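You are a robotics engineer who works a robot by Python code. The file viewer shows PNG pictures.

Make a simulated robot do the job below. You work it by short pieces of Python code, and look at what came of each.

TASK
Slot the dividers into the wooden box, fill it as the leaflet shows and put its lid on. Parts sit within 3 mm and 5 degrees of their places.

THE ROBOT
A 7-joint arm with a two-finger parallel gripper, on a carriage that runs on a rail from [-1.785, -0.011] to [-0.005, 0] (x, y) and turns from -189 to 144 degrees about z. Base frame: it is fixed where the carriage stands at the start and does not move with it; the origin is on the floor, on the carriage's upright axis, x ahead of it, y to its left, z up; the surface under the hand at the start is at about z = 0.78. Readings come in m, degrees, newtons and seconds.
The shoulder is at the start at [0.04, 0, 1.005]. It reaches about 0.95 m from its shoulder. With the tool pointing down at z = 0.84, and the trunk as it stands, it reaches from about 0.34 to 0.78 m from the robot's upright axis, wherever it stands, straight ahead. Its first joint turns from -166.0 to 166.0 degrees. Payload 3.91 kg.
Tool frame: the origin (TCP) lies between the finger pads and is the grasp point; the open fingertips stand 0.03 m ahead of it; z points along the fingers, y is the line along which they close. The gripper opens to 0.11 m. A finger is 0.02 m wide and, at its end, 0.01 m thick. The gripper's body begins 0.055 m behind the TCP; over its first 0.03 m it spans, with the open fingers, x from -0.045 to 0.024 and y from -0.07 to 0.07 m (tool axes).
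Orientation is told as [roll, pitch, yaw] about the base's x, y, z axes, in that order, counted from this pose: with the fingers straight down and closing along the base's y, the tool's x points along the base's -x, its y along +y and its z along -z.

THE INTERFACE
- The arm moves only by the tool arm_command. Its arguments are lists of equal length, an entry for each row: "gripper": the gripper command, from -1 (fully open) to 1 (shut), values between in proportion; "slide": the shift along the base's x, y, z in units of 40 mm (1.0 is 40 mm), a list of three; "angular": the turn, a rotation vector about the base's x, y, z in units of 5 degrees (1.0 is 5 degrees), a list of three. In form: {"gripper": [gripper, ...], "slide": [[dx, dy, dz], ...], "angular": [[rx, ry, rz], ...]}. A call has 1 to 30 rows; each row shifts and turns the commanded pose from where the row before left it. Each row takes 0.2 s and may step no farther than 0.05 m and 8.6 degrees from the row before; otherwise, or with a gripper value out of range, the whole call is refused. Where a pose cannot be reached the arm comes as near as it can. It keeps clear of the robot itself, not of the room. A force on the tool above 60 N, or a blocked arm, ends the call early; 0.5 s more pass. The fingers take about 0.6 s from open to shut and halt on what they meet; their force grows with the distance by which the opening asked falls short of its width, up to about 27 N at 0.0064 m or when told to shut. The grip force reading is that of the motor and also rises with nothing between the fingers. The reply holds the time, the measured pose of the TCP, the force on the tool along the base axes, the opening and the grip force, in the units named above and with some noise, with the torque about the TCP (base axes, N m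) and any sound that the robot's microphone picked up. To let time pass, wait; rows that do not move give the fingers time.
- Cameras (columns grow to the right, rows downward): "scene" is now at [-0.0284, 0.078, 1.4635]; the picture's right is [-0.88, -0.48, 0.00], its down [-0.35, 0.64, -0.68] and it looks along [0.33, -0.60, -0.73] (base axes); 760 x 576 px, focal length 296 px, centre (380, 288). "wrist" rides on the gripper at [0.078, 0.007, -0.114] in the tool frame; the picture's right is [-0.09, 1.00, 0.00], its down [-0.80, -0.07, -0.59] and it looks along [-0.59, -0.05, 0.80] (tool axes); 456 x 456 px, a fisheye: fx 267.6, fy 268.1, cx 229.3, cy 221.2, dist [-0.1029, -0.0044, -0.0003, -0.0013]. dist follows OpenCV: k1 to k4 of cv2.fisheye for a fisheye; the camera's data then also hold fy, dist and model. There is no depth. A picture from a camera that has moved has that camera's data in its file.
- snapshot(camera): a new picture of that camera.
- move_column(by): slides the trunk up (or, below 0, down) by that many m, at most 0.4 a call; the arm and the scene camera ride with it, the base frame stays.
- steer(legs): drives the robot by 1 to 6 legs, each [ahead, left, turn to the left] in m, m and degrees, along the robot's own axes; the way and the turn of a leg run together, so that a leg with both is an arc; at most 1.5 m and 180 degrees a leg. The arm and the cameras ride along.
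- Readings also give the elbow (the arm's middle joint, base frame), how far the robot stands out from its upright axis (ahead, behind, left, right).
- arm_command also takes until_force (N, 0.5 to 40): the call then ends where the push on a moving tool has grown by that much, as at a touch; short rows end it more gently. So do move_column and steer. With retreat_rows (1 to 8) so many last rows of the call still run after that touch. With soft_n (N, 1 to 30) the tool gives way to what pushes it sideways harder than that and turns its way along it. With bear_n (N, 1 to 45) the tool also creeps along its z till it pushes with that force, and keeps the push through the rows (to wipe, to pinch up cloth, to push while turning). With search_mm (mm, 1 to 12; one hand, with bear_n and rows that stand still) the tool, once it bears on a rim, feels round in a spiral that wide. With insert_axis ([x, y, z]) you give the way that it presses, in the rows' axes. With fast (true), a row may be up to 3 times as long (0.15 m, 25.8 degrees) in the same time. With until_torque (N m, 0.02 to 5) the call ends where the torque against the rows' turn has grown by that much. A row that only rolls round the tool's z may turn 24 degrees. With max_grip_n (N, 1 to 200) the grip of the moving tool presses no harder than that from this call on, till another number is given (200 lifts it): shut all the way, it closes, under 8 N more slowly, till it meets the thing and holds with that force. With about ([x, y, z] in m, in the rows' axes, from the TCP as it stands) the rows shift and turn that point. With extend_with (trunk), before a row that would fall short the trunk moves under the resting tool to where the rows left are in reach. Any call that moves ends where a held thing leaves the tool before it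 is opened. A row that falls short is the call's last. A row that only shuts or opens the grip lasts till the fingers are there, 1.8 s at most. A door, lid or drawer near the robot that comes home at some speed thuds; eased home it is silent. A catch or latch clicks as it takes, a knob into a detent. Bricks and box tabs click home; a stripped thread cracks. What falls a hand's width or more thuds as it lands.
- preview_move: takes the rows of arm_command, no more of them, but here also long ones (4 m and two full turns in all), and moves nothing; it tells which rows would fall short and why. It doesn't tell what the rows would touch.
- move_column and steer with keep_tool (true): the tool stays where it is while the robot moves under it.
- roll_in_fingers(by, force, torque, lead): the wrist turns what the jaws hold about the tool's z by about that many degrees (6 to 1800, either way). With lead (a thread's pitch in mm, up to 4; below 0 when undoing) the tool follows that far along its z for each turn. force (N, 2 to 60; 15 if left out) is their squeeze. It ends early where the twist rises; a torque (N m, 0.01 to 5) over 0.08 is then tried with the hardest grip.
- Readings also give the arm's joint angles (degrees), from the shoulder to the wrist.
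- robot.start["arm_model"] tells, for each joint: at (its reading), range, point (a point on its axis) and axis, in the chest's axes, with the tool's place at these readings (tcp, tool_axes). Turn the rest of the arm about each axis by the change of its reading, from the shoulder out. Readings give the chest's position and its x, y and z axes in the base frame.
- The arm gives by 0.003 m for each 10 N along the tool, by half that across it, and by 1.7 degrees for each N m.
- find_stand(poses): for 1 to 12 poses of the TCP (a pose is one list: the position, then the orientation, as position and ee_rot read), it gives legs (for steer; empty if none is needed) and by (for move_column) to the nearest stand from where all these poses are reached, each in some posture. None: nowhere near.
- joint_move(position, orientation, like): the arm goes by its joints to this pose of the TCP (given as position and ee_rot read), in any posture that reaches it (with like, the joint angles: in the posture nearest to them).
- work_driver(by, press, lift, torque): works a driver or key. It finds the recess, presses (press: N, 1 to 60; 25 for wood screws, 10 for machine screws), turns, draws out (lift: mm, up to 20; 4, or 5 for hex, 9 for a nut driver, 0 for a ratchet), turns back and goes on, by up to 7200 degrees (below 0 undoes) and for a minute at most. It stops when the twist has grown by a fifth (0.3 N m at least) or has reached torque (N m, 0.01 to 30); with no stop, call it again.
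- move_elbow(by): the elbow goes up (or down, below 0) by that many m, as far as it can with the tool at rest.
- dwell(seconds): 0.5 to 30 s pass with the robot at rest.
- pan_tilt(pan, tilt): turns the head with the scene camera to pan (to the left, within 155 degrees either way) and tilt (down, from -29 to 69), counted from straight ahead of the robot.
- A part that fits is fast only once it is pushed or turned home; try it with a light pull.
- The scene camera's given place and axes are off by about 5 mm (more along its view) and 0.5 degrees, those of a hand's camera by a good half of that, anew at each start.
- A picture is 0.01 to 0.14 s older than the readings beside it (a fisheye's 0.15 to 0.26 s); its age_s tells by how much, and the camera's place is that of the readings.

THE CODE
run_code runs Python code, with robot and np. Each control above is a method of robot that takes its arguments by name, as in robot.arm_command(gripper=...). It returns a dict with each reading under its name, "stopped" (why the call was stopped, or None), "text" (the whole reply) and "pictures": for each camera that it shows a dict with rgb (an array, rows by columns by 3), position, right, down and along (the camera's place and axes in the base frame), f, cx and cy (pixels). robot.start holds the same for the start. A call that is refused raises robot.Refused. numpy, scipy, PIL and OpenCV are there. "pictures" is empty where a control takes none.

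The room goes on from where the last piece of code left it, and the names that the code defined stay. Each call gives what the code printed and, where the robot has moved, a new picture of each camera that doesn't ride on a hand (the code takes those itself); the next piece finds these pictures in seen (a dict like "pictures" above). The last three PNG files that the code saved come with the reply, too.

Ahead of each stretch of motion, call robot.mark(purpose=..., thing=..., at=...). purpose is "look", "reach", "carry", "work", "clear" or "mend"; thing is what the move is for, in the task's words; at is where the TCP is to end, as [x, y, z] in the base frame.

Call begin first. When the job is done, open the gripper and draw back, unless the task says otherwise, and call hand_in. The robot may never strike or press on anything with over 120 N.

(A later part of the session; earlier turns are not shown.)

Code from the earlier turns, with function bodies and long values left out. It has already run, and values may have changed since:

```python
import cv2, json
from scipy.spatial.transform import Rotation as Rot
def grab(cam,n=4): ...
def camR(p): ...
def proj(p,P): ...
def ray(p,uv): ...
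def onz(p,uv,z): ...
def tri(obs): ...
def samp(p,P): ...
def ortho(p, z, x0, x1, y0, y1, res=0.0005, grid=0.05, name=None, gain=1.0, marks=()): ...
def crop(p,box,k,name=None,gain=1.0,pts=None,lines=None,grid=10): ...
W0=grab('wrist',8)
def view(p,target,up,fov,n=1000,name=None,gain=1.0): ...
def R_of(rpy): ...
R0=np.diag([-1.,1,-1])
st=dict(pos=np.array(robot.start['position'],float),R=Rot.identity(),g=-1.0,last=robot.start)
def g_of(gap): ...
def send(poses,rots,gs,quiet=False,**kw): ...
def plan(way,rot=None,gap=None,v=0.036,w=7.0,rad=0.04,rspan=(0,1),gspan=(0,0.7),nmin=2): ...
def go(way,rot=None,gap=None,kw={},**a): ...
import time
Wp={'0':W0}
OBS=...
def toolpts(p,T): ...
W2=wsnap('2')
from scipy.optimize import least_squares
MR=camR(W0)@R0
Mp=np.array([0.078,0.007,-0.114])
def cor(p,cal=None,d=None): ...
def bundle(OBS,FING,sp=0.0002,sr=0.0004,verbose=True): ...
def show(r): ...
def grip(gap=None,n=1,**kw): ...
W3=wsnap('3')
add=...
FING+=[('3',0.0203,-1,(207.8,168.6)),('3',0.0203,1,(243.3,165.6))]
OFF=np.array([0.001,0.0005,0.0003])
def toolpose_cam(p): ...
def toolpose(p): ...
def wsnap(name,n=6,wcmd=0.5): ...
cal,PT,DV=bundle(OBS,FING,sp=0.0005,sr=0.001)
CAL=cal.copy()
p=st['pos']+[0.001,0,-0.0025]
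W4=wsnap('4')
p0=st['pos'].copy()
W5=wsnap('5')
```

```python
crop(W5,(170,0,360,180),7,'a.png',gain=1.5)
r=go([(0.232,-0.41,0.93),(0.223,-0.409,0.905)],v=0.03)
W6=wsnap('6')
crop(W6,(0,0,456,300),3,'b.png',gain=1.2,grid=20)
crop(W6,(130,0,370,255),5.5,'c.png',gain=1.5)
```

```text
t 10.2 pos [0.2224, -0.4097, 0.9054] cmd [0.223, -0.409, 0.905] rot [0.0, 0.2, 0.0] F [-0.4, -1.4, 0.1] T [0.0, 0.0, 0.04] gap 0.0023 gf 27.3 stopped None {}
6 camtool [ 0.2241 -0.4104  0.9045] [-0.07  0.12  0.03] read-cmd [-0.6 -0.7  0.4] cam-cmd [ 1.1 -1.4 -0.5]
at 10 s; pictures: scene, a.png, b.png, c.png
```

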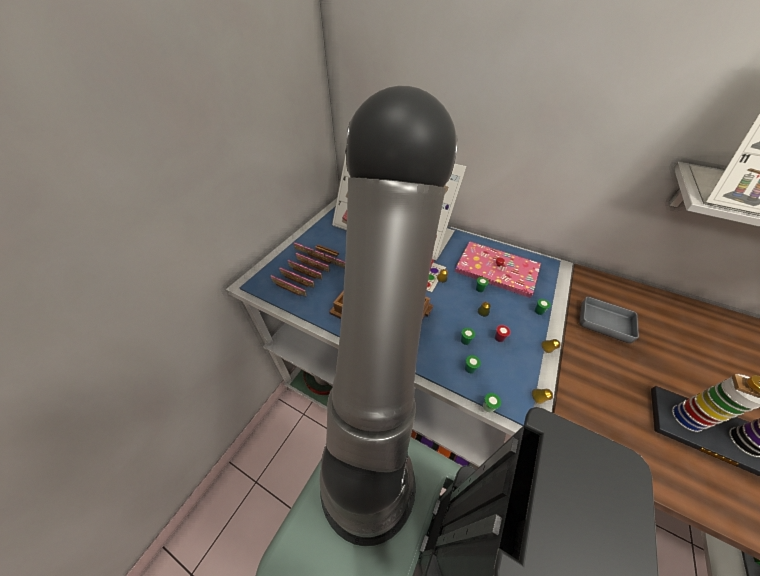

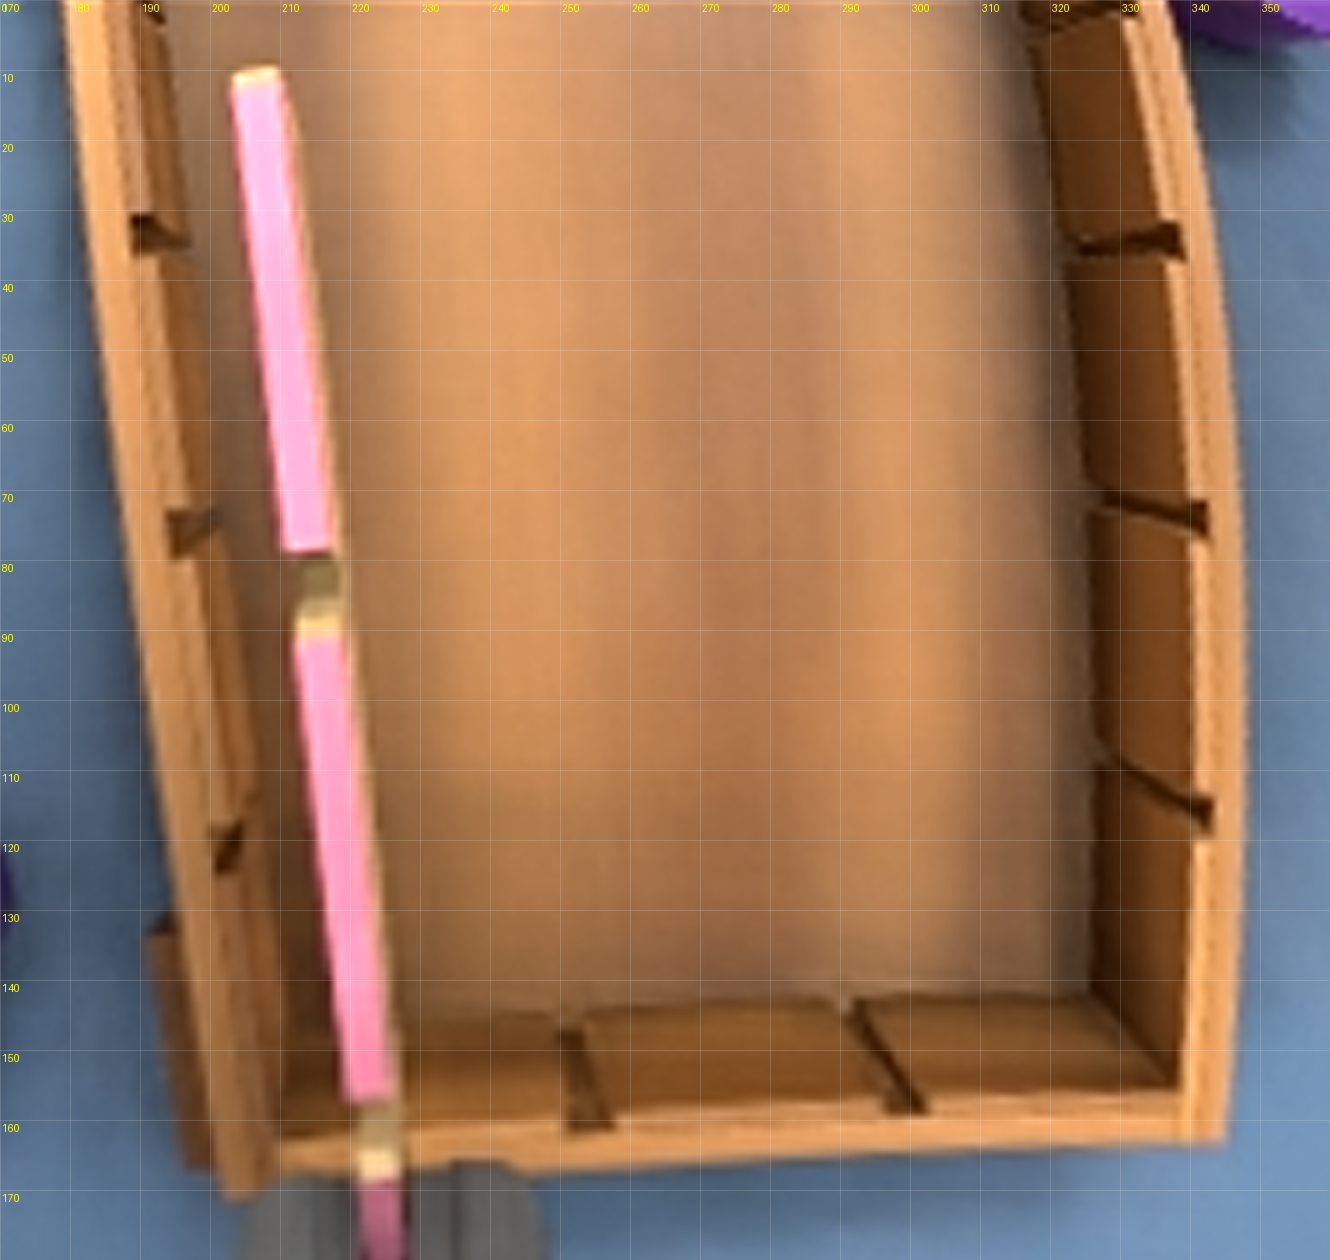

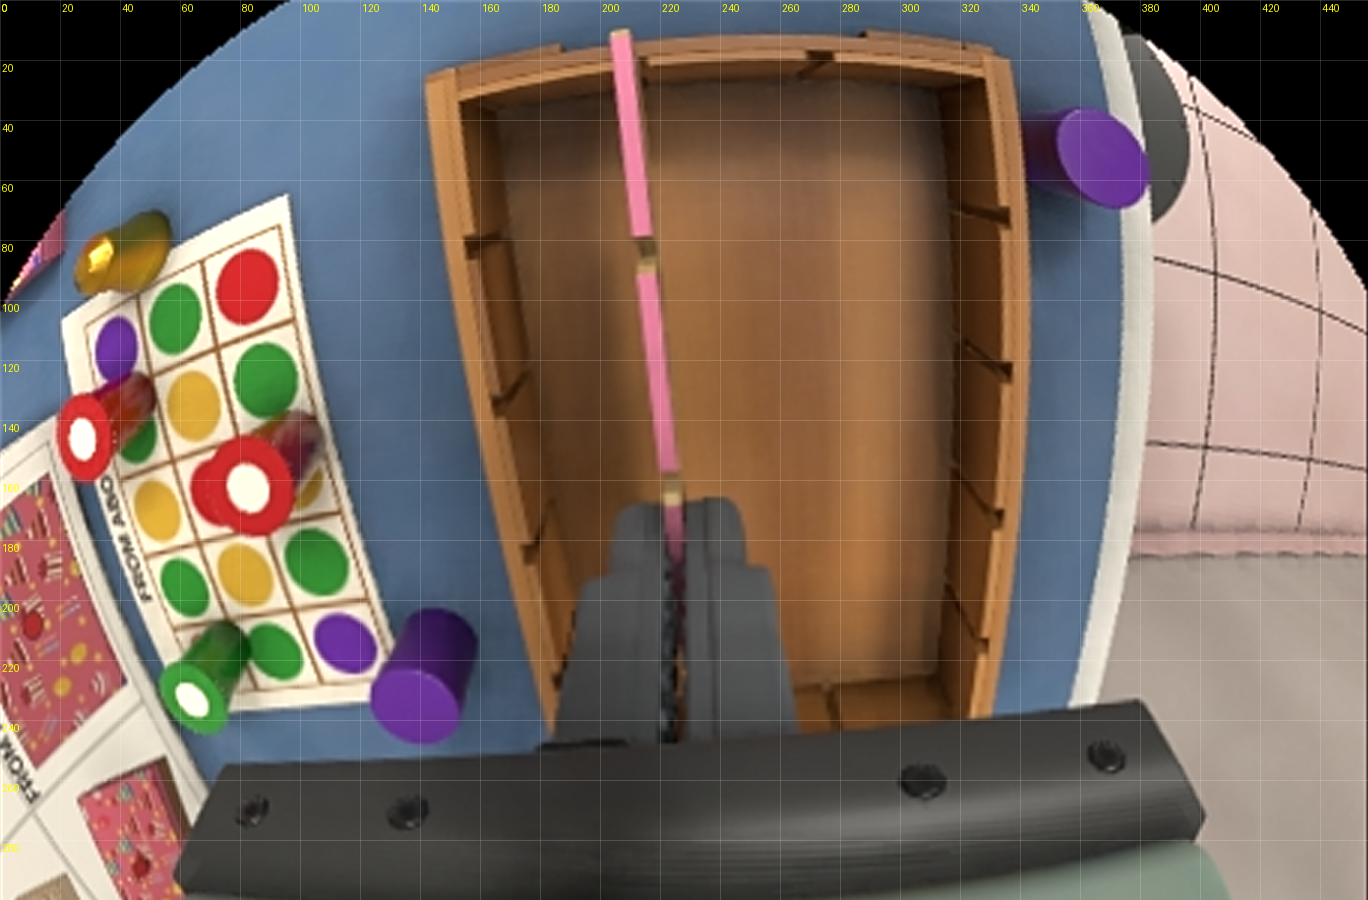

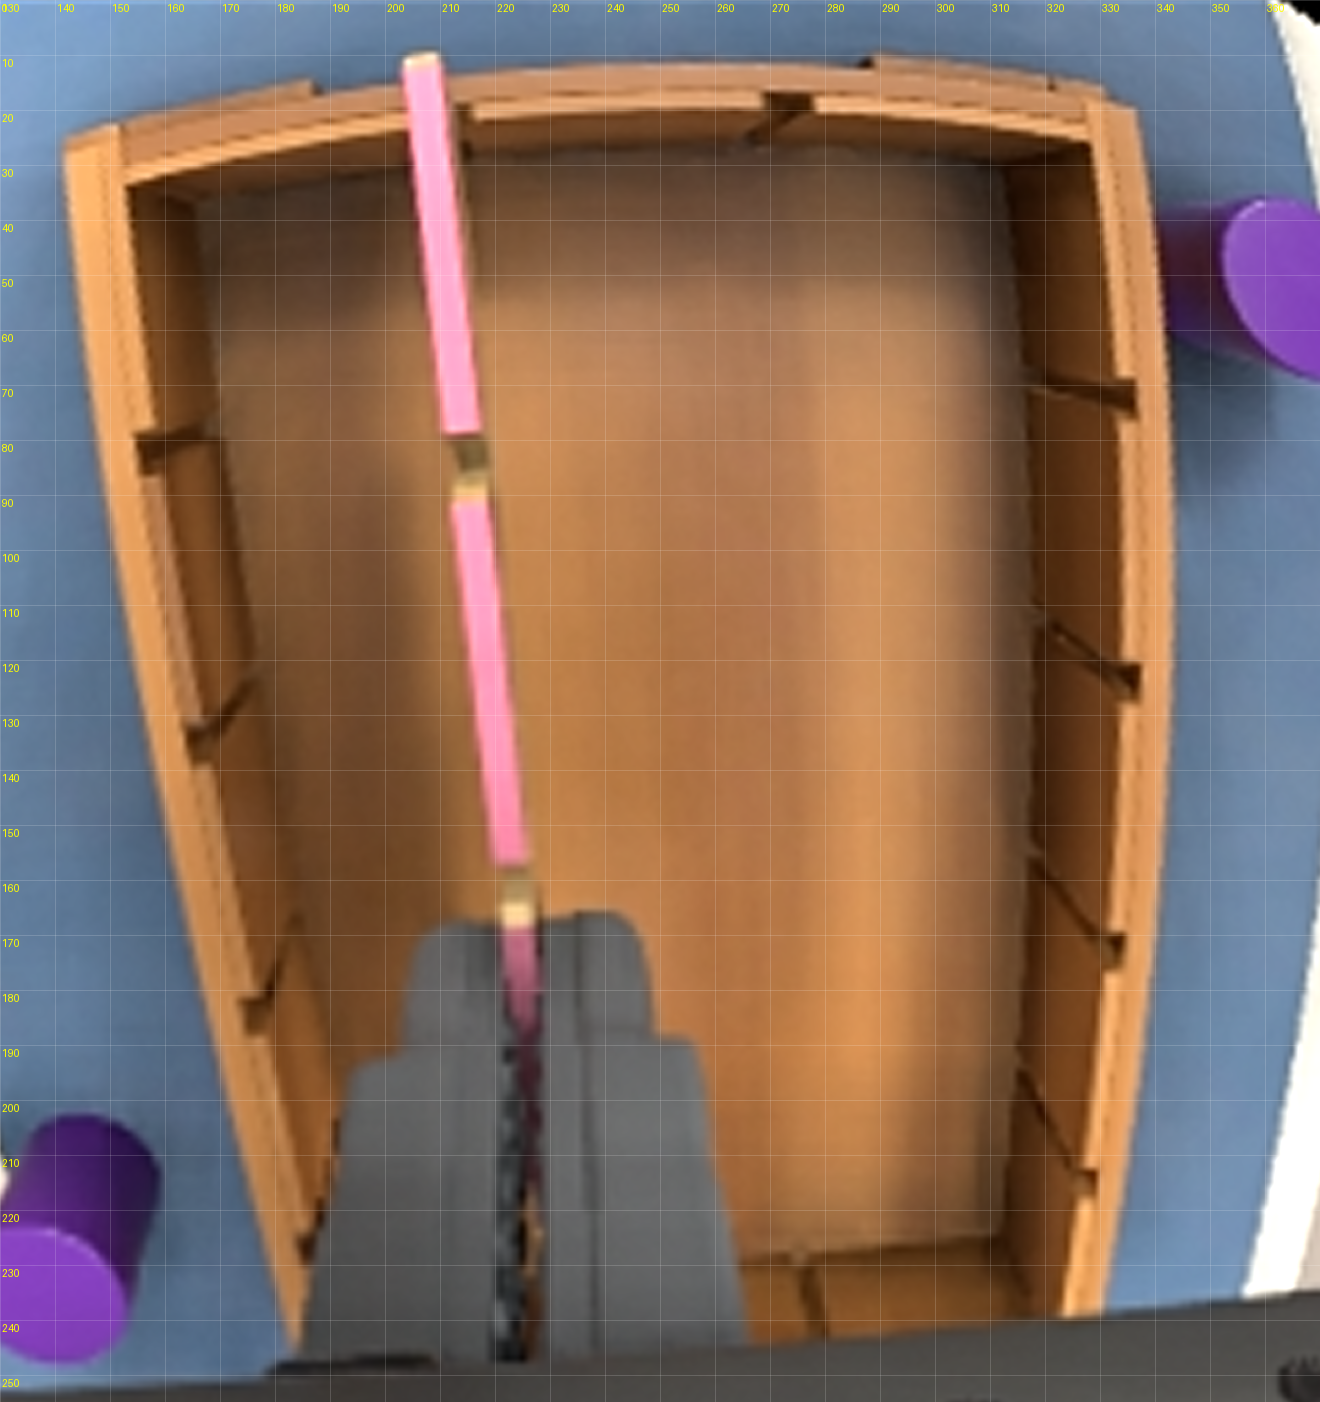

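```python
for k in('slotA','slotB'): OBS.pop(k,None)
OBS.update({
'F2':{'5':(189,33.4),'6':(164,135.3)},'F3':{'0':(164.2,12),'5':(194.1,76.3),'6':(174.4,185.1)},'F4':{'0':(166.8,38),'5':(200.6,121.3),'6':(184.5,227.3)},
'N2':{'5':(338.8,34.6),'6':(337.2,124.1)},'N3':{'0':(272.7,2.1),'5':(342.6,74.3),'6':(334.2,172.5)},'N4':{'0':(276,27.6),'5':(343.3,116.6),'6':(329.2,214.8)},
'EA':{'0':(206.5,62.4),'1':(269.1,14.8),'5':(254.5,161.6)},'EB':{'0':(243.7,58.9),'1':(312.7,18.6),'5':(299.5,159.1)},
'boxB':{'0':(284,62),'1':(356.6,30.8),'5':(345.1,163)},
'flB':{'5':(325.4,141.8),'6':(312,224.3)},
})
OBS['boxA']['5']=(201.9,171.6)
def blob(p,P,rad=0.017,res=0.00025,thr=None,kind='dot'):
    g=np.arange(-rad,rad+1e-9,res); X,Y=np.meshgrid(P[0]+g,P[1]+g); im=samp(p,np.stack([X,Y,np.full_like(X,P[2])],-1))
    n=len(g); c=im[n//2-4:n//2+5,n//2-4:n//2+5].reshape(-1,3).mean(0)
    d=np.linalg.norm(im-c,axis=-1); ring=np.percentile(d,85) if thr is None else thr*2
    m=(d<ring*0.5).astype(np.uint8); nl,lab=cv2.connectedComponents(m); mm=lab==lab[n//2,n//2]
    Q=np.array([X[mm].mean(),Y[mm].mean(),P[2]]); return Q,2*np.sqrt(mm.sum()/np.pi)*res
dots={'0':[(1,2),(2,1),(2,2),(0,2)],'5':[(0,1),(0,2),(1,1),(2,1),(1,4),(2,4)],'6':[(0,1),(0,2),(1,1),(2,1),(1,4),(2,4),(1,3),(2,0)]}
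dots['0']+= [(1,1)]
for n,L in dots.items():
    c=cor(Wp[n])
    for (i,j) in L:
        P=np.array([0.295-0.0365*j,-0.6185+0.0355*i,0.782])
        Q,d=blob(c,P); Q,d=blob(c,Q); print(n,i,j,Q.round(4),round(d,4))
        if n=='0' and (i,j) in[(1,2),(2,2)]: continue
        OBS.setdefault('d%d%d'%(i,j),{})[n]=tuple(proj(c,Q))
for n,uv in(('0',(72.4,72.4)),('1',(79.5,27.4)),('5',(70.3,149)),('6',(64,233.3))):
    c=cor(Wp[n]); Q,d=blob(c,onz(c,np.array(uv),0.8214),rad=0.013); OBS['gtop'][n]=tuple(proj(c,Q)); print(n,Q.round(4),d)
OBS['rtopA']={};OBS['rtopB']={}
for k,L in(('rtopA',(('0',(105.8,15.7)),('5',(105,67.3)),('6',(82.7,162.7)))),('rtopB',(('5',(51,64)),('6',(27.5,146.3))))):
  for n,uv in L:
    c=cor(Wp[n]); Q,d=blob(c,onz(c,np.array(uv),0.8214),rad=0.013); OBS[k][n]=tuple(proj(c,Q)); print(n,Q.round(4),d)
cal,PT,DV=bundle(OBS,FING,sp=0.0006,sr=0.001)
```

```text
0 1 2 [ 0.2221 -0.5829  0.782 ] 0.0279
0 2 1 [ 0.2581 -0.5471  0.782 ] 0.0282
0 2 2 [ 0.2183 -0.5458  0.782 ] 0.0316
0 0 2 [ 0.2218 -0.6186  0.782 ] 0.0279
0 1 1 [ 0.2588 -0.5827  0.782 ] 0.0278
5 0 1 [ 0.2555 -0.6162  0.782 ] 0.0283
5 0 2 [ 0.2183 -0.6167  0.782 ] 0.0282
5 1 1 [ 0.2552 -0.5807  0.782 ] 0.0281
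5 2 1 [ 0.2546 -0.545   0.782 ] 0.0285
5 1 4 [ 0.1448 -0.5816  0.782 ] 0.0282
5 2 4 [ 0.1445 -0.5458  0.782 ] 0.0284
6 0 1 [ 0.2627 -0.6211  0.782 ] 0.0285
6 0 2 [ 0.2251 -0.6214  0.782 ] 0.0284
6 1 1 [ 0.2624 -0.5852  0.782 ] 0.0283
6 2 1 [ 0.2617 -0.5491  0.782 ] 0.0287
6 1 4 [ 0.1512 -0.5859  0.782 ] 0.0285
6 2 4 [ 0.151  -0.5497  0.782 ] 0.0286
6 1 3 [ 0.1881 -0.5857  0.782 ] 0.0286
6 2 0 [ 0.299  -0.5488  0.782 ] 0.0286
0 [ 0.2885 -0.6041  0.8214] 0.016504353519655925
1 [ 0.2887 -0.6054  0.8214] 0.01641248735515226
5 [ 0.2846 -0.6021  0.8214] 0.016480227862087325
6 [ 0.2914 -0.6067  0.8214] 0.01689980903378515
0 [ 0.2113 -0.54    0.8214] 0.01664837329574682
5 [ 0.2071 -0.538   0.8214] 0.01652122051794602
6 [ 0.2134 -0.5417  0.8214] 0.01678167666835197
5 [ 0.1701 -0.6102  0.8214] 0.016619669182507346
6 [ 0.176  -0.6146  0.8214] 0.016667481908401862
cal mm [-1.75  0.54  0.12] deg [-0.288  0.058  0.204] fing [ 0.19  0.38 -0.01] sd [1.09 0.48 1.27] [0.17  0.148 0.12 ] cost 47.56527858017826
fing res [array([-0.1, -0.2]), array([-0.2, -0.3]), array([ 0.2, -0.1]), array([0.6, 0.2]), array([ 0.1, -0.3]), array([-0. ,  0.4]), array([-0.2,  0.1]), array([-0.3,  0. ])]
0 [-0.    0.21  0.04] [-0.023  0.014  0.006]
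1 [-0.77  1.37  0.82] [0.06  0.003 0.009]
2 [ 0.19 -0.59 -0.98] [-0.003 -0.005 -0.006]
3 [-0.36  0.06  0.33] [ 0.004  0.017 -0.01 ]
5 [ 4.23 -1.72  0.17] [-0.069 -0.047 -0.001]
6 [-0.36  0.35 -0.47] [0.035 0.018 0.   ]
L1n [ 0.4051 -0.5286  0.8081] {'0': [0.0, 0.2], '1': [0.2, -0.1], '2': [-0.0, -0.1], '3': [-0.0, 0.0]}
L2n [ 0.4051 -0.4882  0.8083] {'0': [0.1, 0.4], '1': [0.0, -0.3], '2': [-0.2, -0.1], '3': [0.2, 0.1]}
s1n [ 0.4481 -0.4473  0.8078] {'0': [-0.1, 0.2], '1': [0.2, 0.1], '2': [-0.1, 0.1], '3': [0.0, -0.2]}
s2n [ 0.4477 -0.407   0.8083] {'0': [-0.1, 0.0], '1': [0.1, 0.1], '2': [-0.0, -0.1]}
s3n [ 0.4474 -0.3668  0.8089] {'0': [0.0, -0.2], '1': [-0.2, -0.2], '2': [0.1, 0.3]}
s4n [ 0.4473 -0.3261  0.8085] {'0': [0.1, 0.1], '1': [-0.0, 0.1], '2': [0.0, -0.2]}
s1f [ 0.5795 -0.4472  0.8092] {'0': [0.0, -0.2], '1': [-0.0, 0.3], '2': [0.0, -0.1]}
s4f [ 0.5794 -0.3258  0.8087] {'0': [-0.0, -0.1], '1': [0.0, -0.1], '2': [-0.0, 0.1]}
s4b [ 0.4482 -0.3254  0.7811] {'0': [-0.1, -0.3], '1': [0.0, 0.0], '2': [0.0, 0.2]}
L1b [ 0.4045 -0.5267  0.7878] {'0': [-0.0, -0.0], '1': [0.0, 0.0]}
card1 [ 0.3232 -0.6496  0.7864] {'0': [-0.1, 0.0], '1': [0.1, 0.0]}
card2 [ 0.3223 -0.5251  0.7819] {'0': [0.0, 0.0], '1': [-0.0, -0.0]}
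gtop [ 0.2883 -0.6027  0.8241] {'0': [-0.1, 0.0], '1': [0.0, -0.0], '5': [-0.0, 0.1], '6': [0.1, -0.1]}
boxA [ 0.3364 -0.4588  0.8313] {'0': [0.6, 0.1], '1': [-0.0, -0.2], '5': [-0.3, 0.0]}
footA [ 0.3473 -0.4695  0.7944] {'0': [-0.1, -0.0], '1': [0.0, 0.0]}
footB [ 0.3459 -0.306   0.797 ] {'0': [-0.1, -0.1], '1': [0.0, 0.1]}
L1e1 [ 0.446  -0.5284  0.8096] {'0': [-0.1, 0.1], '1': [-0.0, -0.2], '2': [0.2, 0.2], '3': [-0.1, -0.1]}
L2e1 [ 0.4462 -0.4882  0.8088] {'0': [0.0, -0.2], '1': [-0.1, 0.1], '2': [-0.1, 0.1], '3': [0.1, -0.1]}
L2e2 [ 0.4894 -0.4878  0.8084] {'0': [-0.1, 0.2], '1': [0.2, 0.1], '2': [-0.2, -0.1], '3': [0.1, -0.0]}
L2e3 [ 0.5327 -0.4876  0.8084] {'0': [-0.1, -0.4], '1': [0.1, 0.2], '2': [0.1, 0.1], '3': [-0.1, -0.0]}
L2e4 [ 0.5765 -0.4877  0.8073] {'0': [0.0, -0.2], '1': [-0.0, 0.1]}
s2f [ 0.5801 -0.4067  0.8085] {'0': [0.0, -0.3], '2': [-0.0, 0.1]}
s3f [ 0.5797 -0.3665  0.8087] {'0': [-0.0, 0.0], '2': [0.0, -0.0]}
L1e2 [ 0.4896 -0.5283  0.8086] {'0': [-0.0, -0.0], '1': [0.2, -0.1], '2': [-0.0, -0.3], '3': [-0.1, 0.3]}
L1e3 [ 0.5329 -0.5282  0.8084] {'0': [0.2, 0.2], '2': [0.2, -0.2], '3': [-0.3, 0.1]}
L1e4 [ 0.5757 -0.5282  0.8092] {'0': [-0.0, 0.5], '2': [0.0, -0.2]}
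st1 [ 0.4694 -0.5202  0.7853] {'0': [0.0, -0.2], '1': [-0.3, 0.1], '2': [-0.1, 0.2], '3': [0.2, -0.1]}
st2 [ 0.5611 -0.5198  0.7881] {'0': [-0.2, 0.4], '2': [0.1, 0.1], '3': [-0.0, -0.3]}
F2 [ 0.2003 -0.4537  0.8323] {'5': [-0.0, -0.0], '6': [0.0, 0.0]}
F3 [ 0.2435 -0.4535  0.8322] {'0': [-0.1, -0.0], '5': [0.2, 0.1], '6': [-0.1, -0.0]}
F4 [ 0.2864 -0.453   0.8322] {'0': [0.1, -0.1], '5': [0.0, 0.1], '6': [-0.1, -0.0]}
N2 [ 0.1996 -0.322   0.8325] {'5': [0.0, -0.0], '6': [-0.0, -0.0]}
N3 [ 0.2428 -0.3211  0.8309] {'0': [-0.2, -0.1], '5': [-0.0, 0.2], '6': [0.2, -0.1]}
N4 [ 0.2856 -0.3214  0.8318] {'0': [0.2, 0.1], '5': [-0.2, -0.3], '6': [0.1, 0.2]}
EA [ 0.331  -0.4083  0.8306] {'0': [0.6, 0.0], '1': [-0.8, -0.2], '5': [0.2, 0.2]}
EB [ 0.3309 -0.3648  0.8297] {'0': [-0.1, 0.3], '1': [0.0, -0.1], '5': [0.1, -0.1]}
boxB [ 0.3354 -0.316   0.8312] {'0': [0.0, -0.1], '1': [0.3, 0.0], '5': [-0.3, -0.0]}
flB [ 0.3279 -0.3235  0.7895] {'5': [0.2, 0.0], '6': [-0.2, -0.0]}
d21 [ 0.2584 -0.5451  0.787 ] {'0': [-0.0, -0.0], '5': [-0.0, 0.0], '6': [0.1, -0.0]}
d02 [ 0.2226 -0.6156  0.7872] {'0': [-0.0, -0.0], '5': [-0.0, 0.0], '6': [0.1, -0.0]}
d11 [ 0.259  -0.5803  0.787 ] {'0': [-0.0, -0.1], '5': [-0.1, 0.1], '6': [0.1, -0.0]}
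d01 [ 0.2591 -0.615   0.7874] {'5': [-0.1, -0.0], '6': [0.1, 0.0]}
d14 [ 0.1504 -0.5807  0.7875] {'5': [-0.0, -0.0], '6': [0.0, 0.0]}
d24 [ 0.1502 -0.5455  0.7875] {'5': [0.0, 0.0], '6': [-0.0, -0.0]}
rtopA [ 0.2116 -0.5387  0.8245] {'0': [-0.0, -0.1], '5': [-0.0, 0.1], '6': [0.0, -0.0]}
rtopB [ 0.1749 -0.6101  0.8246] {'5': [-0.0, -0.0], '6': [0.0, 0.0]}
at 10 s; pictures: none, as the robot has not moved
```

```python
def shift(a,b,box):
    x0,y0,x1,y1=box; A=np.asarray(a['rgb'],np.float32)[y0:y1,x0:x1].mean(-1); B=np.asarray(b['rgb'],np.float32)[y0:y1,x0:x1].mean(-1)
    M=np.eye(2,3,dtype=np.float32); cc,M=cv2.findTransformECC(A,B,M,cv2.MOTION_TRANSLATION); return M[:,2].round(2)
Wa=wsnap('6a'); print(Wa['age_s'],shift(W6,Wa,(40,90,130,220)),shift(W6,Wa,(280,10,360,200)))
r=robot.dwell(seconds=0.5); st['last']=r; show(r)
Wb=wsnap('6b'); print(Wb['age_s'],shift(W6,Wb,(40,90,130,220)),shift(W6,Wb,(280,10,360,200)))
```

```text
6a camtool [ 0.2241 -0.4104  0.9045] [-0.07  0.12  0.03] read-cmd [-0.6 -0.7  0.4] cam-cmd [ 1.1 -1.4 -0.5]
0.189 [ 0. -0.] [0. 0.]
t 10.7 pos [0.2229, -0.4099, 0.9049] cmd [0.223, -0.409, 0.905] rot [0.0, 0.2, 0.0] F [0.5, 0.6, -0.5] T [-0.03, -0.01, -0.03] gap 0.0023 gf 27.1 stopped None {'mean force': [-0.14, 0.07, 0.26]}
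6b camtool [ 0.2245 -0.4106  0.9041] [-0.06  0.13  0.02] read-cmd [-0.1 -0.9 -0.1] cam-cmd [ 1.5 -1.6 -0.9]
0.198 [0.2  0.22] [0.06 0.24]
at 11 s; pictures: scene
```

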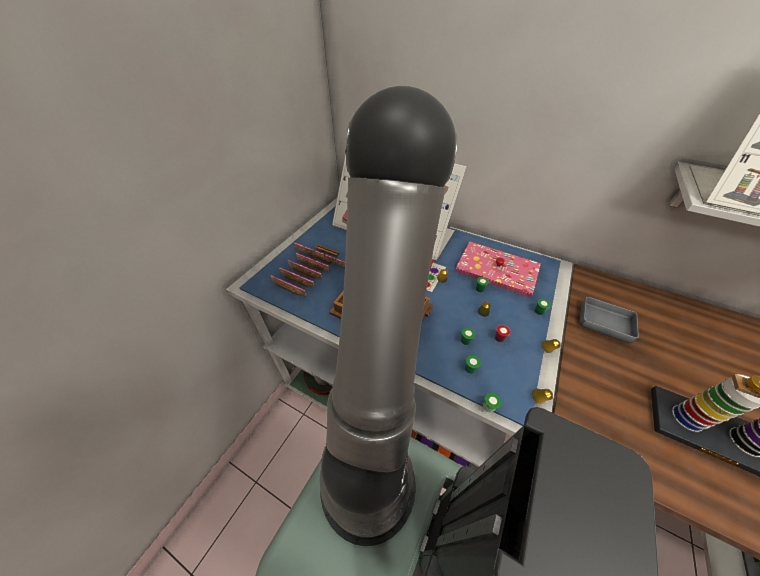

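```python
def bundle(OBS,FING,sp=0.0006,sr=0.001,loose=(),planes=(),verbose=True):
    names=[k for k,o in OBS.items() if len(o)>1]; views=sorted({n for k in names for n in OBS[k]})
    X0=np.array([tri([(cor(Wp[n]),np.array(uv)) for n,uv in OBS[k].items()])[0] for k in names])
    SP=np.array([0.006 if n in loose else sp for n in views])[:,None]
    PI=[[names.index(k) for k in pl if k in names] for pl in planes]
    IDX={n:[i for i,k in enumerate(names) if n in OBS[k]] for n in views}; UV={n:np.array([OBS[names[i]][n] for i in IDX[n]]) for n in views}
    def res(x,info=False):
        cal=x[:6]; f=x[6:9]; D=x[9:9+6*len(views)].reshape(-1,6); X=x[9+6*len(views):].reshape(-1,3)
        out=[]; per={}
        for j,n in enumerate(views):
            c=cor(Wp[n],cal,D[j]); idx=IDX[n]
            e=(proj(c,X[idx])-UV[n]); out.append((e/0.25).ravel())
            if info:
                for i,ee in zip(idx,e): per.setdefault(names[i],{})[n]=ee.round(1).tolist()
        fe=[]
        for n,gap,s,uv in FING:
            c=cor(Wp[n],cal); P=c['t']+c['Rt']@np.array([0.01+f[0],s*(gap/2+f[1]),0.03+f[2]]); e=proj(c,P)-uv; out.append(e/0.5); fe.append(e.round(1))
        out+= [cal[:3]/0.003,cal[3:]/0.006,f/0.001,(D[:,:3]/SP).ravel(),(D[:,3:]/sr).ravel()]
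        for pl in PI: out.append((X[pl,2]-X[pl,2].mean())/0.0002)
        if info: return per,fe
        return np.concatenate(out)
    x0=np.r_[CAL,np.zeros(3+6*len(views)),X0.ravel()]
    s=least_squares(res,x0,x_scale=0.001,loss='soft_l1',f_scale=2)
    x=s.x; per,fe=res(x,True); X=x[9+6*len(views):].reshape(-1,3)
    sd=np.sqrt(np.diag(np.linalg.inv(s.jac.T@s.jac)))
    print('cal mm',(x[:3]*1e3).round(2),'deg',np.degrees(x[3:6]).round(3),'fing',(x[6:9]*1e3).round(2),'sd',(sd[:3]*1e3).round(2),np.degrees(sd[3:6]).round(3),'cost',s.cost)
    D=x[9:9+6*len(views)].reshape(-1,6)
    for n,d in zip(views,D): print(n,(d[:3]*1e3).round(2),np.degrees(d[3:]).round(3))
    if verbose:
        for k,P in zip(names,X): print(k,P.round(4),round(float(np.abs(list(per[k].values())).max()),1),end=' | ')
    return x[:6],dict(zip(names,X)),dict(zip(views,D))
PL=[[k for k in OBS if k[0] in 'Ls' and k[-1]!='b' and not k.startswith('st')],['F2','F3','F4','N2','N3','N4','EA','EB','boxA','boxB'],[k for k in OBS if k[0]=='d'],['gtop','rtopA','rtopB']]
cal,PT,DV=bundle(OBS,FING,loose=('1','5'),planes=PL)
CAL=cal.copy()
zr=np.mean([PT[k][2] for k in PL[1]]); print('\nrim',zr)
c6=cor(W6,d=DV['6'])
ortho(c6,zr,0.10,0.345,-0.47,-0.305,res=0.00016,grid=0.01,name='a.png',gain=1.5)
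ortho(cor(W5,d=DV['5']),zr,0.10,0.345,-0.47,-0.305,res=0.00016,grid=0.01,name='b.png',gain=1.5)
```

```text
cal mm [-1.82  0.34  0.07] deg [-0.333  0.094  0.132] fing [ 0.19  0.38 -0.01] sd [1.07 0.31 1.26] [0.101 0.105 0.116] cost 54.92748351268441
0 [0.13 0.06 0.08] [-0.049  0.011  0.031]
1 [-0.95  1.56  1.29] [ 0.029 -0.028  0.015]
2 [ 0.23 -0.38 -0.75] [ 0.005 -0.003 -0.009]
3 [-0.35  0.28  0.77] [ 0.015  0.029 -0.015]
5 [ 4.91 -2.17  0.59] [-0.034 -0.006 -0.007]
6 [-0.06  0.03 -0.11] [ 0.037  0.001 -0.01 ]
L1n [ 0.4052 -0.5285  0.809 ] 0.3 | L2n [ 0.405  -0.4881  0.809 ] 0.3 | s1n [ 0.4479 -0.4474  0.8089] 0.3 | s2n [ 0.4475 -0.4069  0.809 ] 0.1 | s3n [ 0.4473 -0.3666  0.8091] 0.3 | s4n [ 0.447  -0.3261  0.8091] 0.2 | s1f [ 0.5798 -0.4468  0.8091] 0.2 | s4f [ 0.5792 -0.3255  0.8091] 0.1 | s4b [ 0.4479 -0.3254  0.7818] 0.3 | L1b [ 0.4044 -0.5264  0.7889] 0.1 | card1 [ 0.3236 -0.6486  0.7882] 0.2 | card2 [ 0.3225 -0.5248  0.7834] 0.0 | gtop [ 0.2887 -0.6026  0.8247] 0.1 | boxA [ 0.3364 -0.4588  0.8323] 0.6 | footA [ 0.3473 -0.4694  0.7959] 0.1 | footB [ 0.3457 -0.3065  0.7985] 0.1 | L1e1 [ 0.4461 -0.5283  0.8091] 0.4 | L2e1 [ 0.4461 -0.488   0.8091] 0.3 | L2e2 [ 0.4893 -0.4876  0.809 ] 0.2 | L2e3 [ 0.5324 -0.4874  0.809 ] 0.4 | L2e4 [ 0.5755 -0.4871  0.809 ] 0.1 | s2f [ 0.5798 -0.4065  0.809 ] 0.2 | s3f [ 0.5794 -0.3662  0.8091] 0.1 | L1e2 [ 0.4896 -0.5281  0.809 ] 0.3 | L1e3 [ 0.5327 -0.5279  0.809 ] 0.3 | L1e4 [ 0.576  -0.5279  0.8091] 0.5 | st1 [ 0.4693 -0.5199  0.7858] 0.3 | st2 [ 0.561  -0.5194  0.7885] 0.4 | F2 [ 0.2007 -0.4542  0.8322] 0.0 | F3 [ 0.244  -0.4538  0.8323] 0.2 | F4 [ 0.2869 -0.4533  0.8323] 0.1 | N2 [ 0.1999 -0.322   0.8323] 0.1 | N3 [ 0.2429 -0.3217  0.8321] 0.2 | N4 [ 0.2858 -0.3217  0.8323] 0.4 | EA [ 0.331  -0.4086  0.8322] 0.9 | EB [ 0.3307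 -0.3654  0.8321] 0.4 | boxB [ 0.3354 -0.3164  0.8323] 0.3 | flB [ 0.3282 -0.3236  0.7898] 0.2 | d21 [ 0.2588 -0.5453  0.7874] 0.0 | d02 [ 0.2231 -0.6159  0.7874] 0.1 | d11 [ 0.2594 -0.5804  0.7874] 0.1 | d01 [ 0.2597 -0.6154  0.7874] 0.1 | d14 [ 0.1509 -0.5814  0.7874] 0.0 | d24 [ 0.1507 -0.5461  0.7874] 0.0 | rtopA [ 0.2121 -0.5391  0.8247] 0.0 | rtopB [ 0.1755 -0.6107  0.8247] 0.0 | 
rim 0.8322309095998778
at 11 s; pictures: a.png, b.png
```

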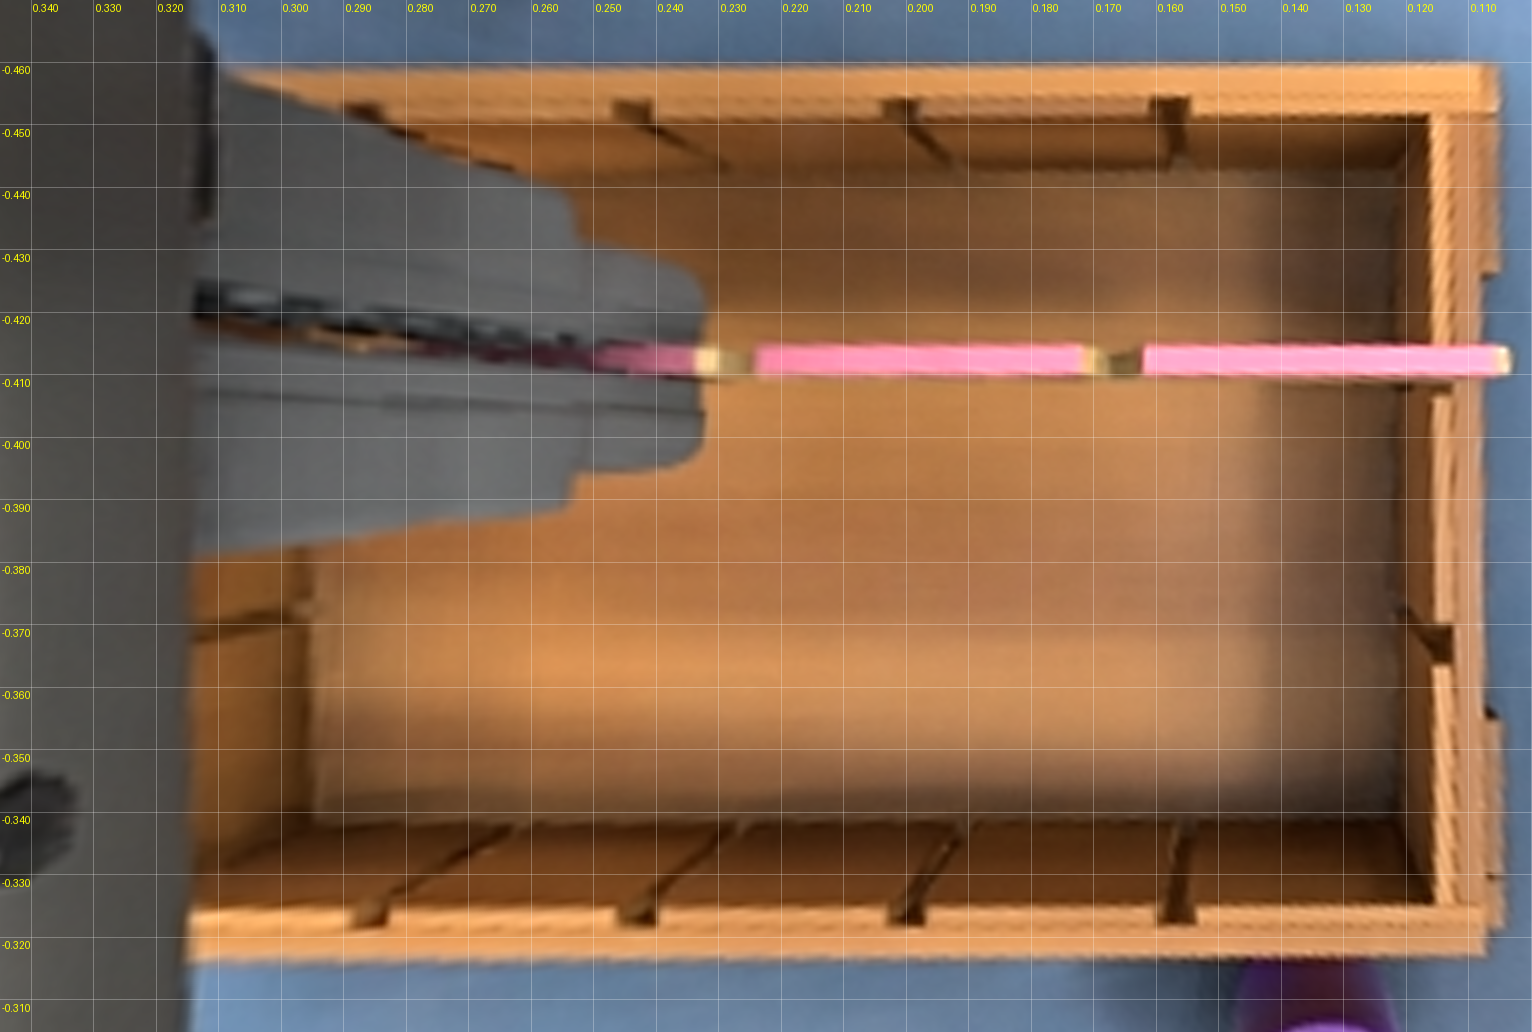

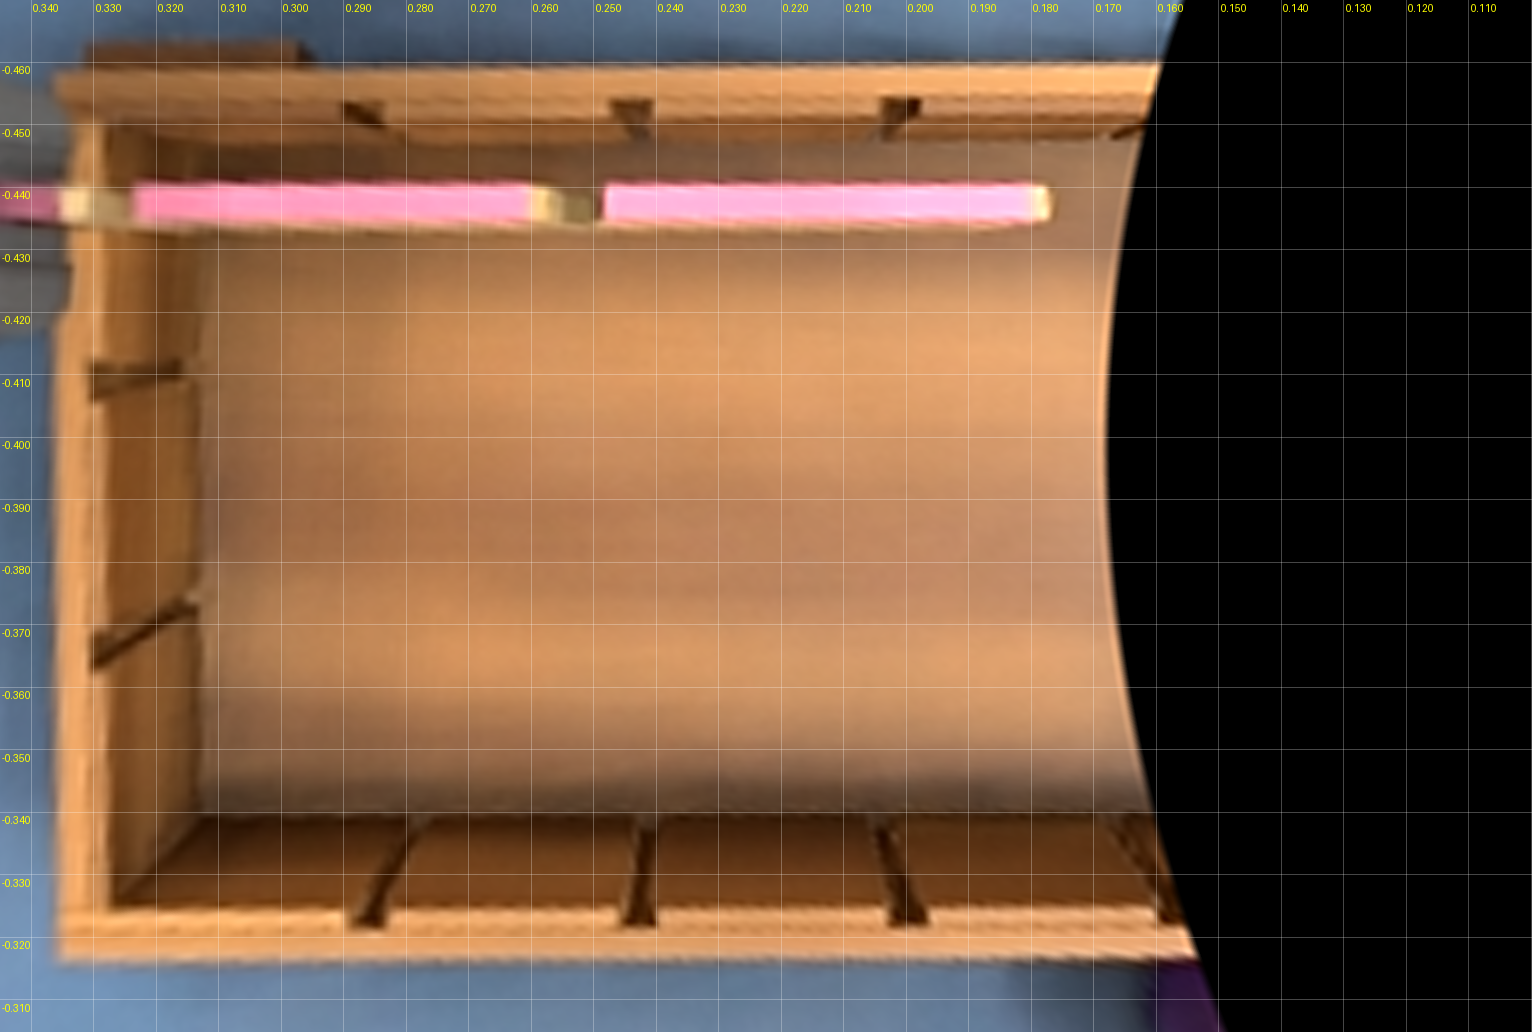

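```python
def ony(p,uv,y):
    d=ray(p,np.array(uv,float)); t=(y-p['position'][1])/d[1]; return p['position']+d*t
c2=cor(W2,d=DV['2'])
print('s1 bottom',ony(c2,(331,68.8),-0.4489).round(4),'s2',ony(c2,(372.6,76),-0.4084).round(4),'s3',ony(c2,(406,85),-0.3681).round(4),'s3 far',ony(c2,(392,206),-0.3677).round(4),'s3 slot top',ony(c2,(412,131),-0.368).round(4),'stand',ony(c2,(398.5,194.3),-0.3685).round(4),ony(c2,(391.7,188.5),-0.3741).round(4))
from scipy.ndimage import map_coordinates, gaussian_filter1d
def edge(p,A,B,n=41,ch=None,sign=0):
    # strongest step along the 3D segment A->B ; returns 3D point, pixel, strength
    t=np.linspace(0,1,n); P=A[None]+t[:,None]*(B-A)[None]; uv=proj(p,P)
    v=np.stack([map_coordinates(p['rgb'][...,k],[uv[:,1],uv[:,0]],order=3,mode='nearest',prefilter=False) for k in range(3)],-1)
    f=v@(np.array([0.4,0.4,0.2]) if ch is None else np.array(ch))
    g=np.gradient(f); g=np.abs(g) if sign==0 else g*sign
    i=int(np.argmax(g[2:-2]))+2; w=np.clip(g-0.5*g[i],0,None)
    lo=i;hi=i
    while lo>0 and w[lo-1]>0: lo-=1
    while hi<n-1 and w[hi+1]>0: hi+=1
    if w[lo:hi+1].sum()<=0: return None
    s=(t[lo:hi+1]*w[lo:hi+1]).sum()/w[lo:hi+1].sum(); Q=A+s*(B-A)
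    L=np.linalg.norm(uv[-1]-uv[0])
    return Q,proj(p,Q),g[i]*(n-1)/L
def toolcam(p):
    q=dict(p); q['position']=Mp+CAL[:3]; q['right'],q['down'],q['along']=MR@Rot.from_rotvec(CAL[3:6]).as_matrix().T; return q
def held(p,zt,xs,xend,notches=()):
    q=toolcam(p); ys=[]
    for x in xs:
        a=edge(q,np.array([x,-0.004,zt]),np.array([x,0,zt]),ch=(0.5,0,0.5),sign=1); b=edge(q,np.array([x,0.004,zt]),np.array([x,0,zt]),ch=(0.5,0,0.5),sign=1)
        ys.append(((a[0][1]+b[0][1])/2,b[0][1]-a[0][1]))
    ys=np.array(ys); k=np.polyfit(xs,ys[:,0],1); yy=lambda x:np.polyval(k,x)
    e=edge(q,np.array([xend+0.004,yy(xend),zt]),np.array([xend-0.004,yy(xend),zt]),ch=(0.4,0.3,0.3),sign=1)
    ns=[edge(q,np.array([x-0.003,yy(x),zt]),np.array([x+0.003,yy(x),zt]),ch=(0.5,0,0.5),sign=1)[0][0] for x in notches]
    print('y0 %.2f mm slope %.2f deg width %.2f end %.2f notch edges'%(k[1]*1e3,np.degrees(k[0]),ys[:,1].mean()*1e3,e[0][0]*1e3),(np.array(ns)*1e3).round(2))
    return k,e[0][0],ns
xs=np.r_[np.arange(0.028,0.056,0.004),np.arange(0.072,0.102,0.004)]
for n in('3','4','5','6','6b'):
    print(n,end=' '); held(Wp[n],0.0208 if n=='3' else 0.0185,xs,0.1075,(0.0665,0.0235))
```

```text
s1 bottom [ 0.4479 -0.4489  0.7839] s2 [ 0.448  -0.4084  0.7824] s3 [ 0.4479 -0.3681  0.7834] s3 far [ 0.5786 -0.3677  0.7832] s3 slot top [ 0.4906 -0.368   0.7954] stand [ 0.5598 -0.3685  0.7907] [ 0.5574 -0.3741  0.7833]
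3 y0 -0.15 mm slope -0.33 deg width 3.23 end 106.19 notch edges [65.36 22.09]
4 y0 -0.45 mm slope -0.20 deg width 3.31 end 106.93 notch edges [65.63 21.65]
5 y0 0.08 mm slope -0.09 deg width 3.60 end 107.08 notch edges [65.6  21.79]
6 y0 -0.32 mm slope 0.13 deg width 3.20 end 107.08 notch edges [65.6 21.7]
6b y0 -0.32 mm slope 0.12 deg width 3.20 end 107.08 notch edges [65.6  21.72]
at 11 s; pictures: none, as the robot has not moved
```

```python
BOX=dict(c=np.array([0.2218,-0.3879,0.8322]),yaw=0.3)
PITCH=0.0431; HLo,HWo,HLi,HWi,HLs,HWs=0.1142,0.0713,0.1062,0.0631,0.1092,0.0661
def b2w(P): return BOX['c']+Rot.from_euler('z',BOX['yaw'],degrees=True).apply(np.asarray(P,float))
def w2b(P): return Rot.from_euler('z',-BOX['yaw'],degrees=True).apply(np.asarray(P,float)-BOX['c'])
SX=np.array([-1.5,-0.5,0.5,1.5])*PITCH; SY=np.array([-0.5,0.5])*PITCH
def box_samples():
    S=[]
    for s in(-1,1):
        for x in np.arange(-0.066,0.067,0.006): S.append(((x,s*HWo),(0,-s),'o'))
        for y in np.arange(-0.027,0.028,0.006): S.append(((s*HLo,y),(-s,0),'o'))
        for x in np.arange(-0.1,0.101,0.005):
            if np.abs(x-SX).min()>0.007: S.append(((x,s*HWi),(0,s),'i'))
        for y in np.arange(-0.055,0.056,0.005):
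            if np.abs(y-SY).min()>0.007: S.append(((s*HLi,y),(s,0),'i'))
        for x in SX:
            for e in(-1,1): S.append(((x+e*0.0031,s*(HWi+0.0017)),(e,0),'s'))
        for y in SY:
            for e in(-1,1): S.append(((s*(HLi+0.0017),y+e*0.0031),(0,e),'s'))
    return S
def gmask(gap,extra=None):
    m=np.zeros((456,456),np.uint8); q=toolcam(W0)
    cv2.fillPoly(m,[np.array([(0,250),(70,248),(380,227),(456,227),(456,456),(0,456)])],1)
    for s in(-1,1):
        pts=[(x,s*(gap/2+t),z) for x in(-0.012,0.012) for t,z in((-0.001,0.031),(0.012,0.031),(-0.001,-0.05),(0.024,-0.05),(0.017,0.008))]
        cv2.fillConvexPoly(m,cv2.convexHull(proj(q,np.array(pts)).round().astype(np.int32)),1)
    if extra is not None:
        cv2.fillConvexPoly(m,cv2.convexHull(proj(q,np.array(extra)).round().astype(np.int32)),1)
    yy,xx=np.mgrid[:456,:456]; m[(np.hypot(xx-229.3,yy-221.2)>252)|(yy<3)|(xx<3)|(xx>452)]=1
    return cv2.dilate(m,np.ones((5,5),np.uint8))
def divpts(xe): return [(x,y,z) for x in np.linspace(0,xe+0.001,8) for y in(-0.002,0.002) for z in(0.016,0.043)]
def track(p,extra=None,name=None,d0=None,verbose=True):
    m=gmask(p.get('gap',0.11),extra); d=np.zeros(6) if d0 is None else np.array(d0,float); S=box_samples()
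    Rb=Rot.from_euler('z',BOX['yaw'],degrees=True)
    for it,wd in enumerate((0.004,0.003,0.0022,0.0022)):
        c=cor(p,d=d); M=[]
        for (xy,nn,kind) in S:
            P=b2w([xy[0],xy[1],0]); n=Rb.apply([nn[0],nn[1],0]); w=min(wd,0.003) if kind=='s' else wd
            uv=proj(c,np.array([P-n*w,P,P+n*w]))
            if (uv<0).any() or (uv>455).any() or m[uv[:,1].round().astype(int),uv[:,0].round().astype(int)].any(): continue
            e=edge(c,P-n*w,P+n*w,n=25,ch=(1,0,-1) if kind=='o' else (0.6,0.4,0),sign=1)
            if e is None or e[2]<6: continue
            M.append((P,n,e[1],kind))
        Ps=np.array([x[0] for x in M]); Ns=np.array([x[1] for x in M]); UV=np.array([x[2] for x in M]); K=np.array([x[3] for x in M])
        def res(x):
            Q=onz(cor(p,d=x[:6]),UV,BOX['c'][2]); e=((Q-Ps)*Ns).sum(1)-np.where(K=='i',x[6],0)-np.where(K=='s',x[7],0)
            return np.r_[e/0.0002,x[:3]/0.005,x[3:5]/0.0005,x[5]/0.005,x[6]/0.0002,x[7]/0.0005]
        s=least_squares(res,np.r_[d,0,0],x_scale=0.001,loss='cauchy',f_scale=1.2); d=s.x[:6]
    c=cor(p,d=d); Rt=camR(c).T@(MR@Rot.from_rotvec(CAL[3:6]).as_matrix().T); t=c['position']-Rt@(Mp+CAL[:3])
    c['t']=t;c['Rt']=Rt;c['d']=d
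    rpy=Rot.from_matrix(Rt@R0).as_euler('xyz',degrees=True)
    if verbose: print('track n',len(M),'rms %.2f'%(np.median(np.abs(s.fun[:len(M)]))*0.2),'tool',t.round(4),'rpy',rpy.round(2),'inbox mm',(w2b(t)*1e3).round(2),'tool-cmd',((t-p['cmd'])*1e3).round(1),'bias',(s.x[6:]*1e3).round(2))
    if name:
        crop(c,(90,0,400,255),4.5,name,gain=1.4,pts=onz(c,UV,BOX['c'][2]),grid=0)
    return c
for n in('5','6','6b'):
    c=track(Wp[n],divpts(0.107),name='a.png' if n=='6b' else None,d0=DV[n[0]])
c=track(Wp['0'],d0=DV['0'])
```

```text
track n 119 rms 0.08 tool [ 0.3059 -0.4318  0.9446] rpy [-0.02 -0.19 -0.02] inbox mm [ 83.86 -44.33 112.38] tool-cmd [ 5.9 -1.8 -0.4] bias [0.07 0.1 ]
track n 125 rms 0.05 tool [ 0.2231 -0.409   0.905 ] rpy [-0.03 -0.03  0.  ] inbox mm [  1.14 -21.12  72.76] tool-cmd [ 0.1 -0.  -0. ] bias [0.1  0.13]
track n 125 rms 0.06 tool [ 0.2228 -0.4091  0.9049] rpy [-0.03 -0.05 -0.03] inbox mm [  0.86 -21.18  72.74] tool-cmd [-0.2 -0.1 -0.1] bias [0.1  0.19]
track n 79 rms 0.09 tool [ 0.404  -0.3913  1.0413] rpy [ 0.    0.   -0.04] inbox mm [182.19  -4.33 209.11] tool-cmd [ 0.5  0.5 -0.1] bias [-0.09  0.23]
at 11 s; pictures: a.png
```

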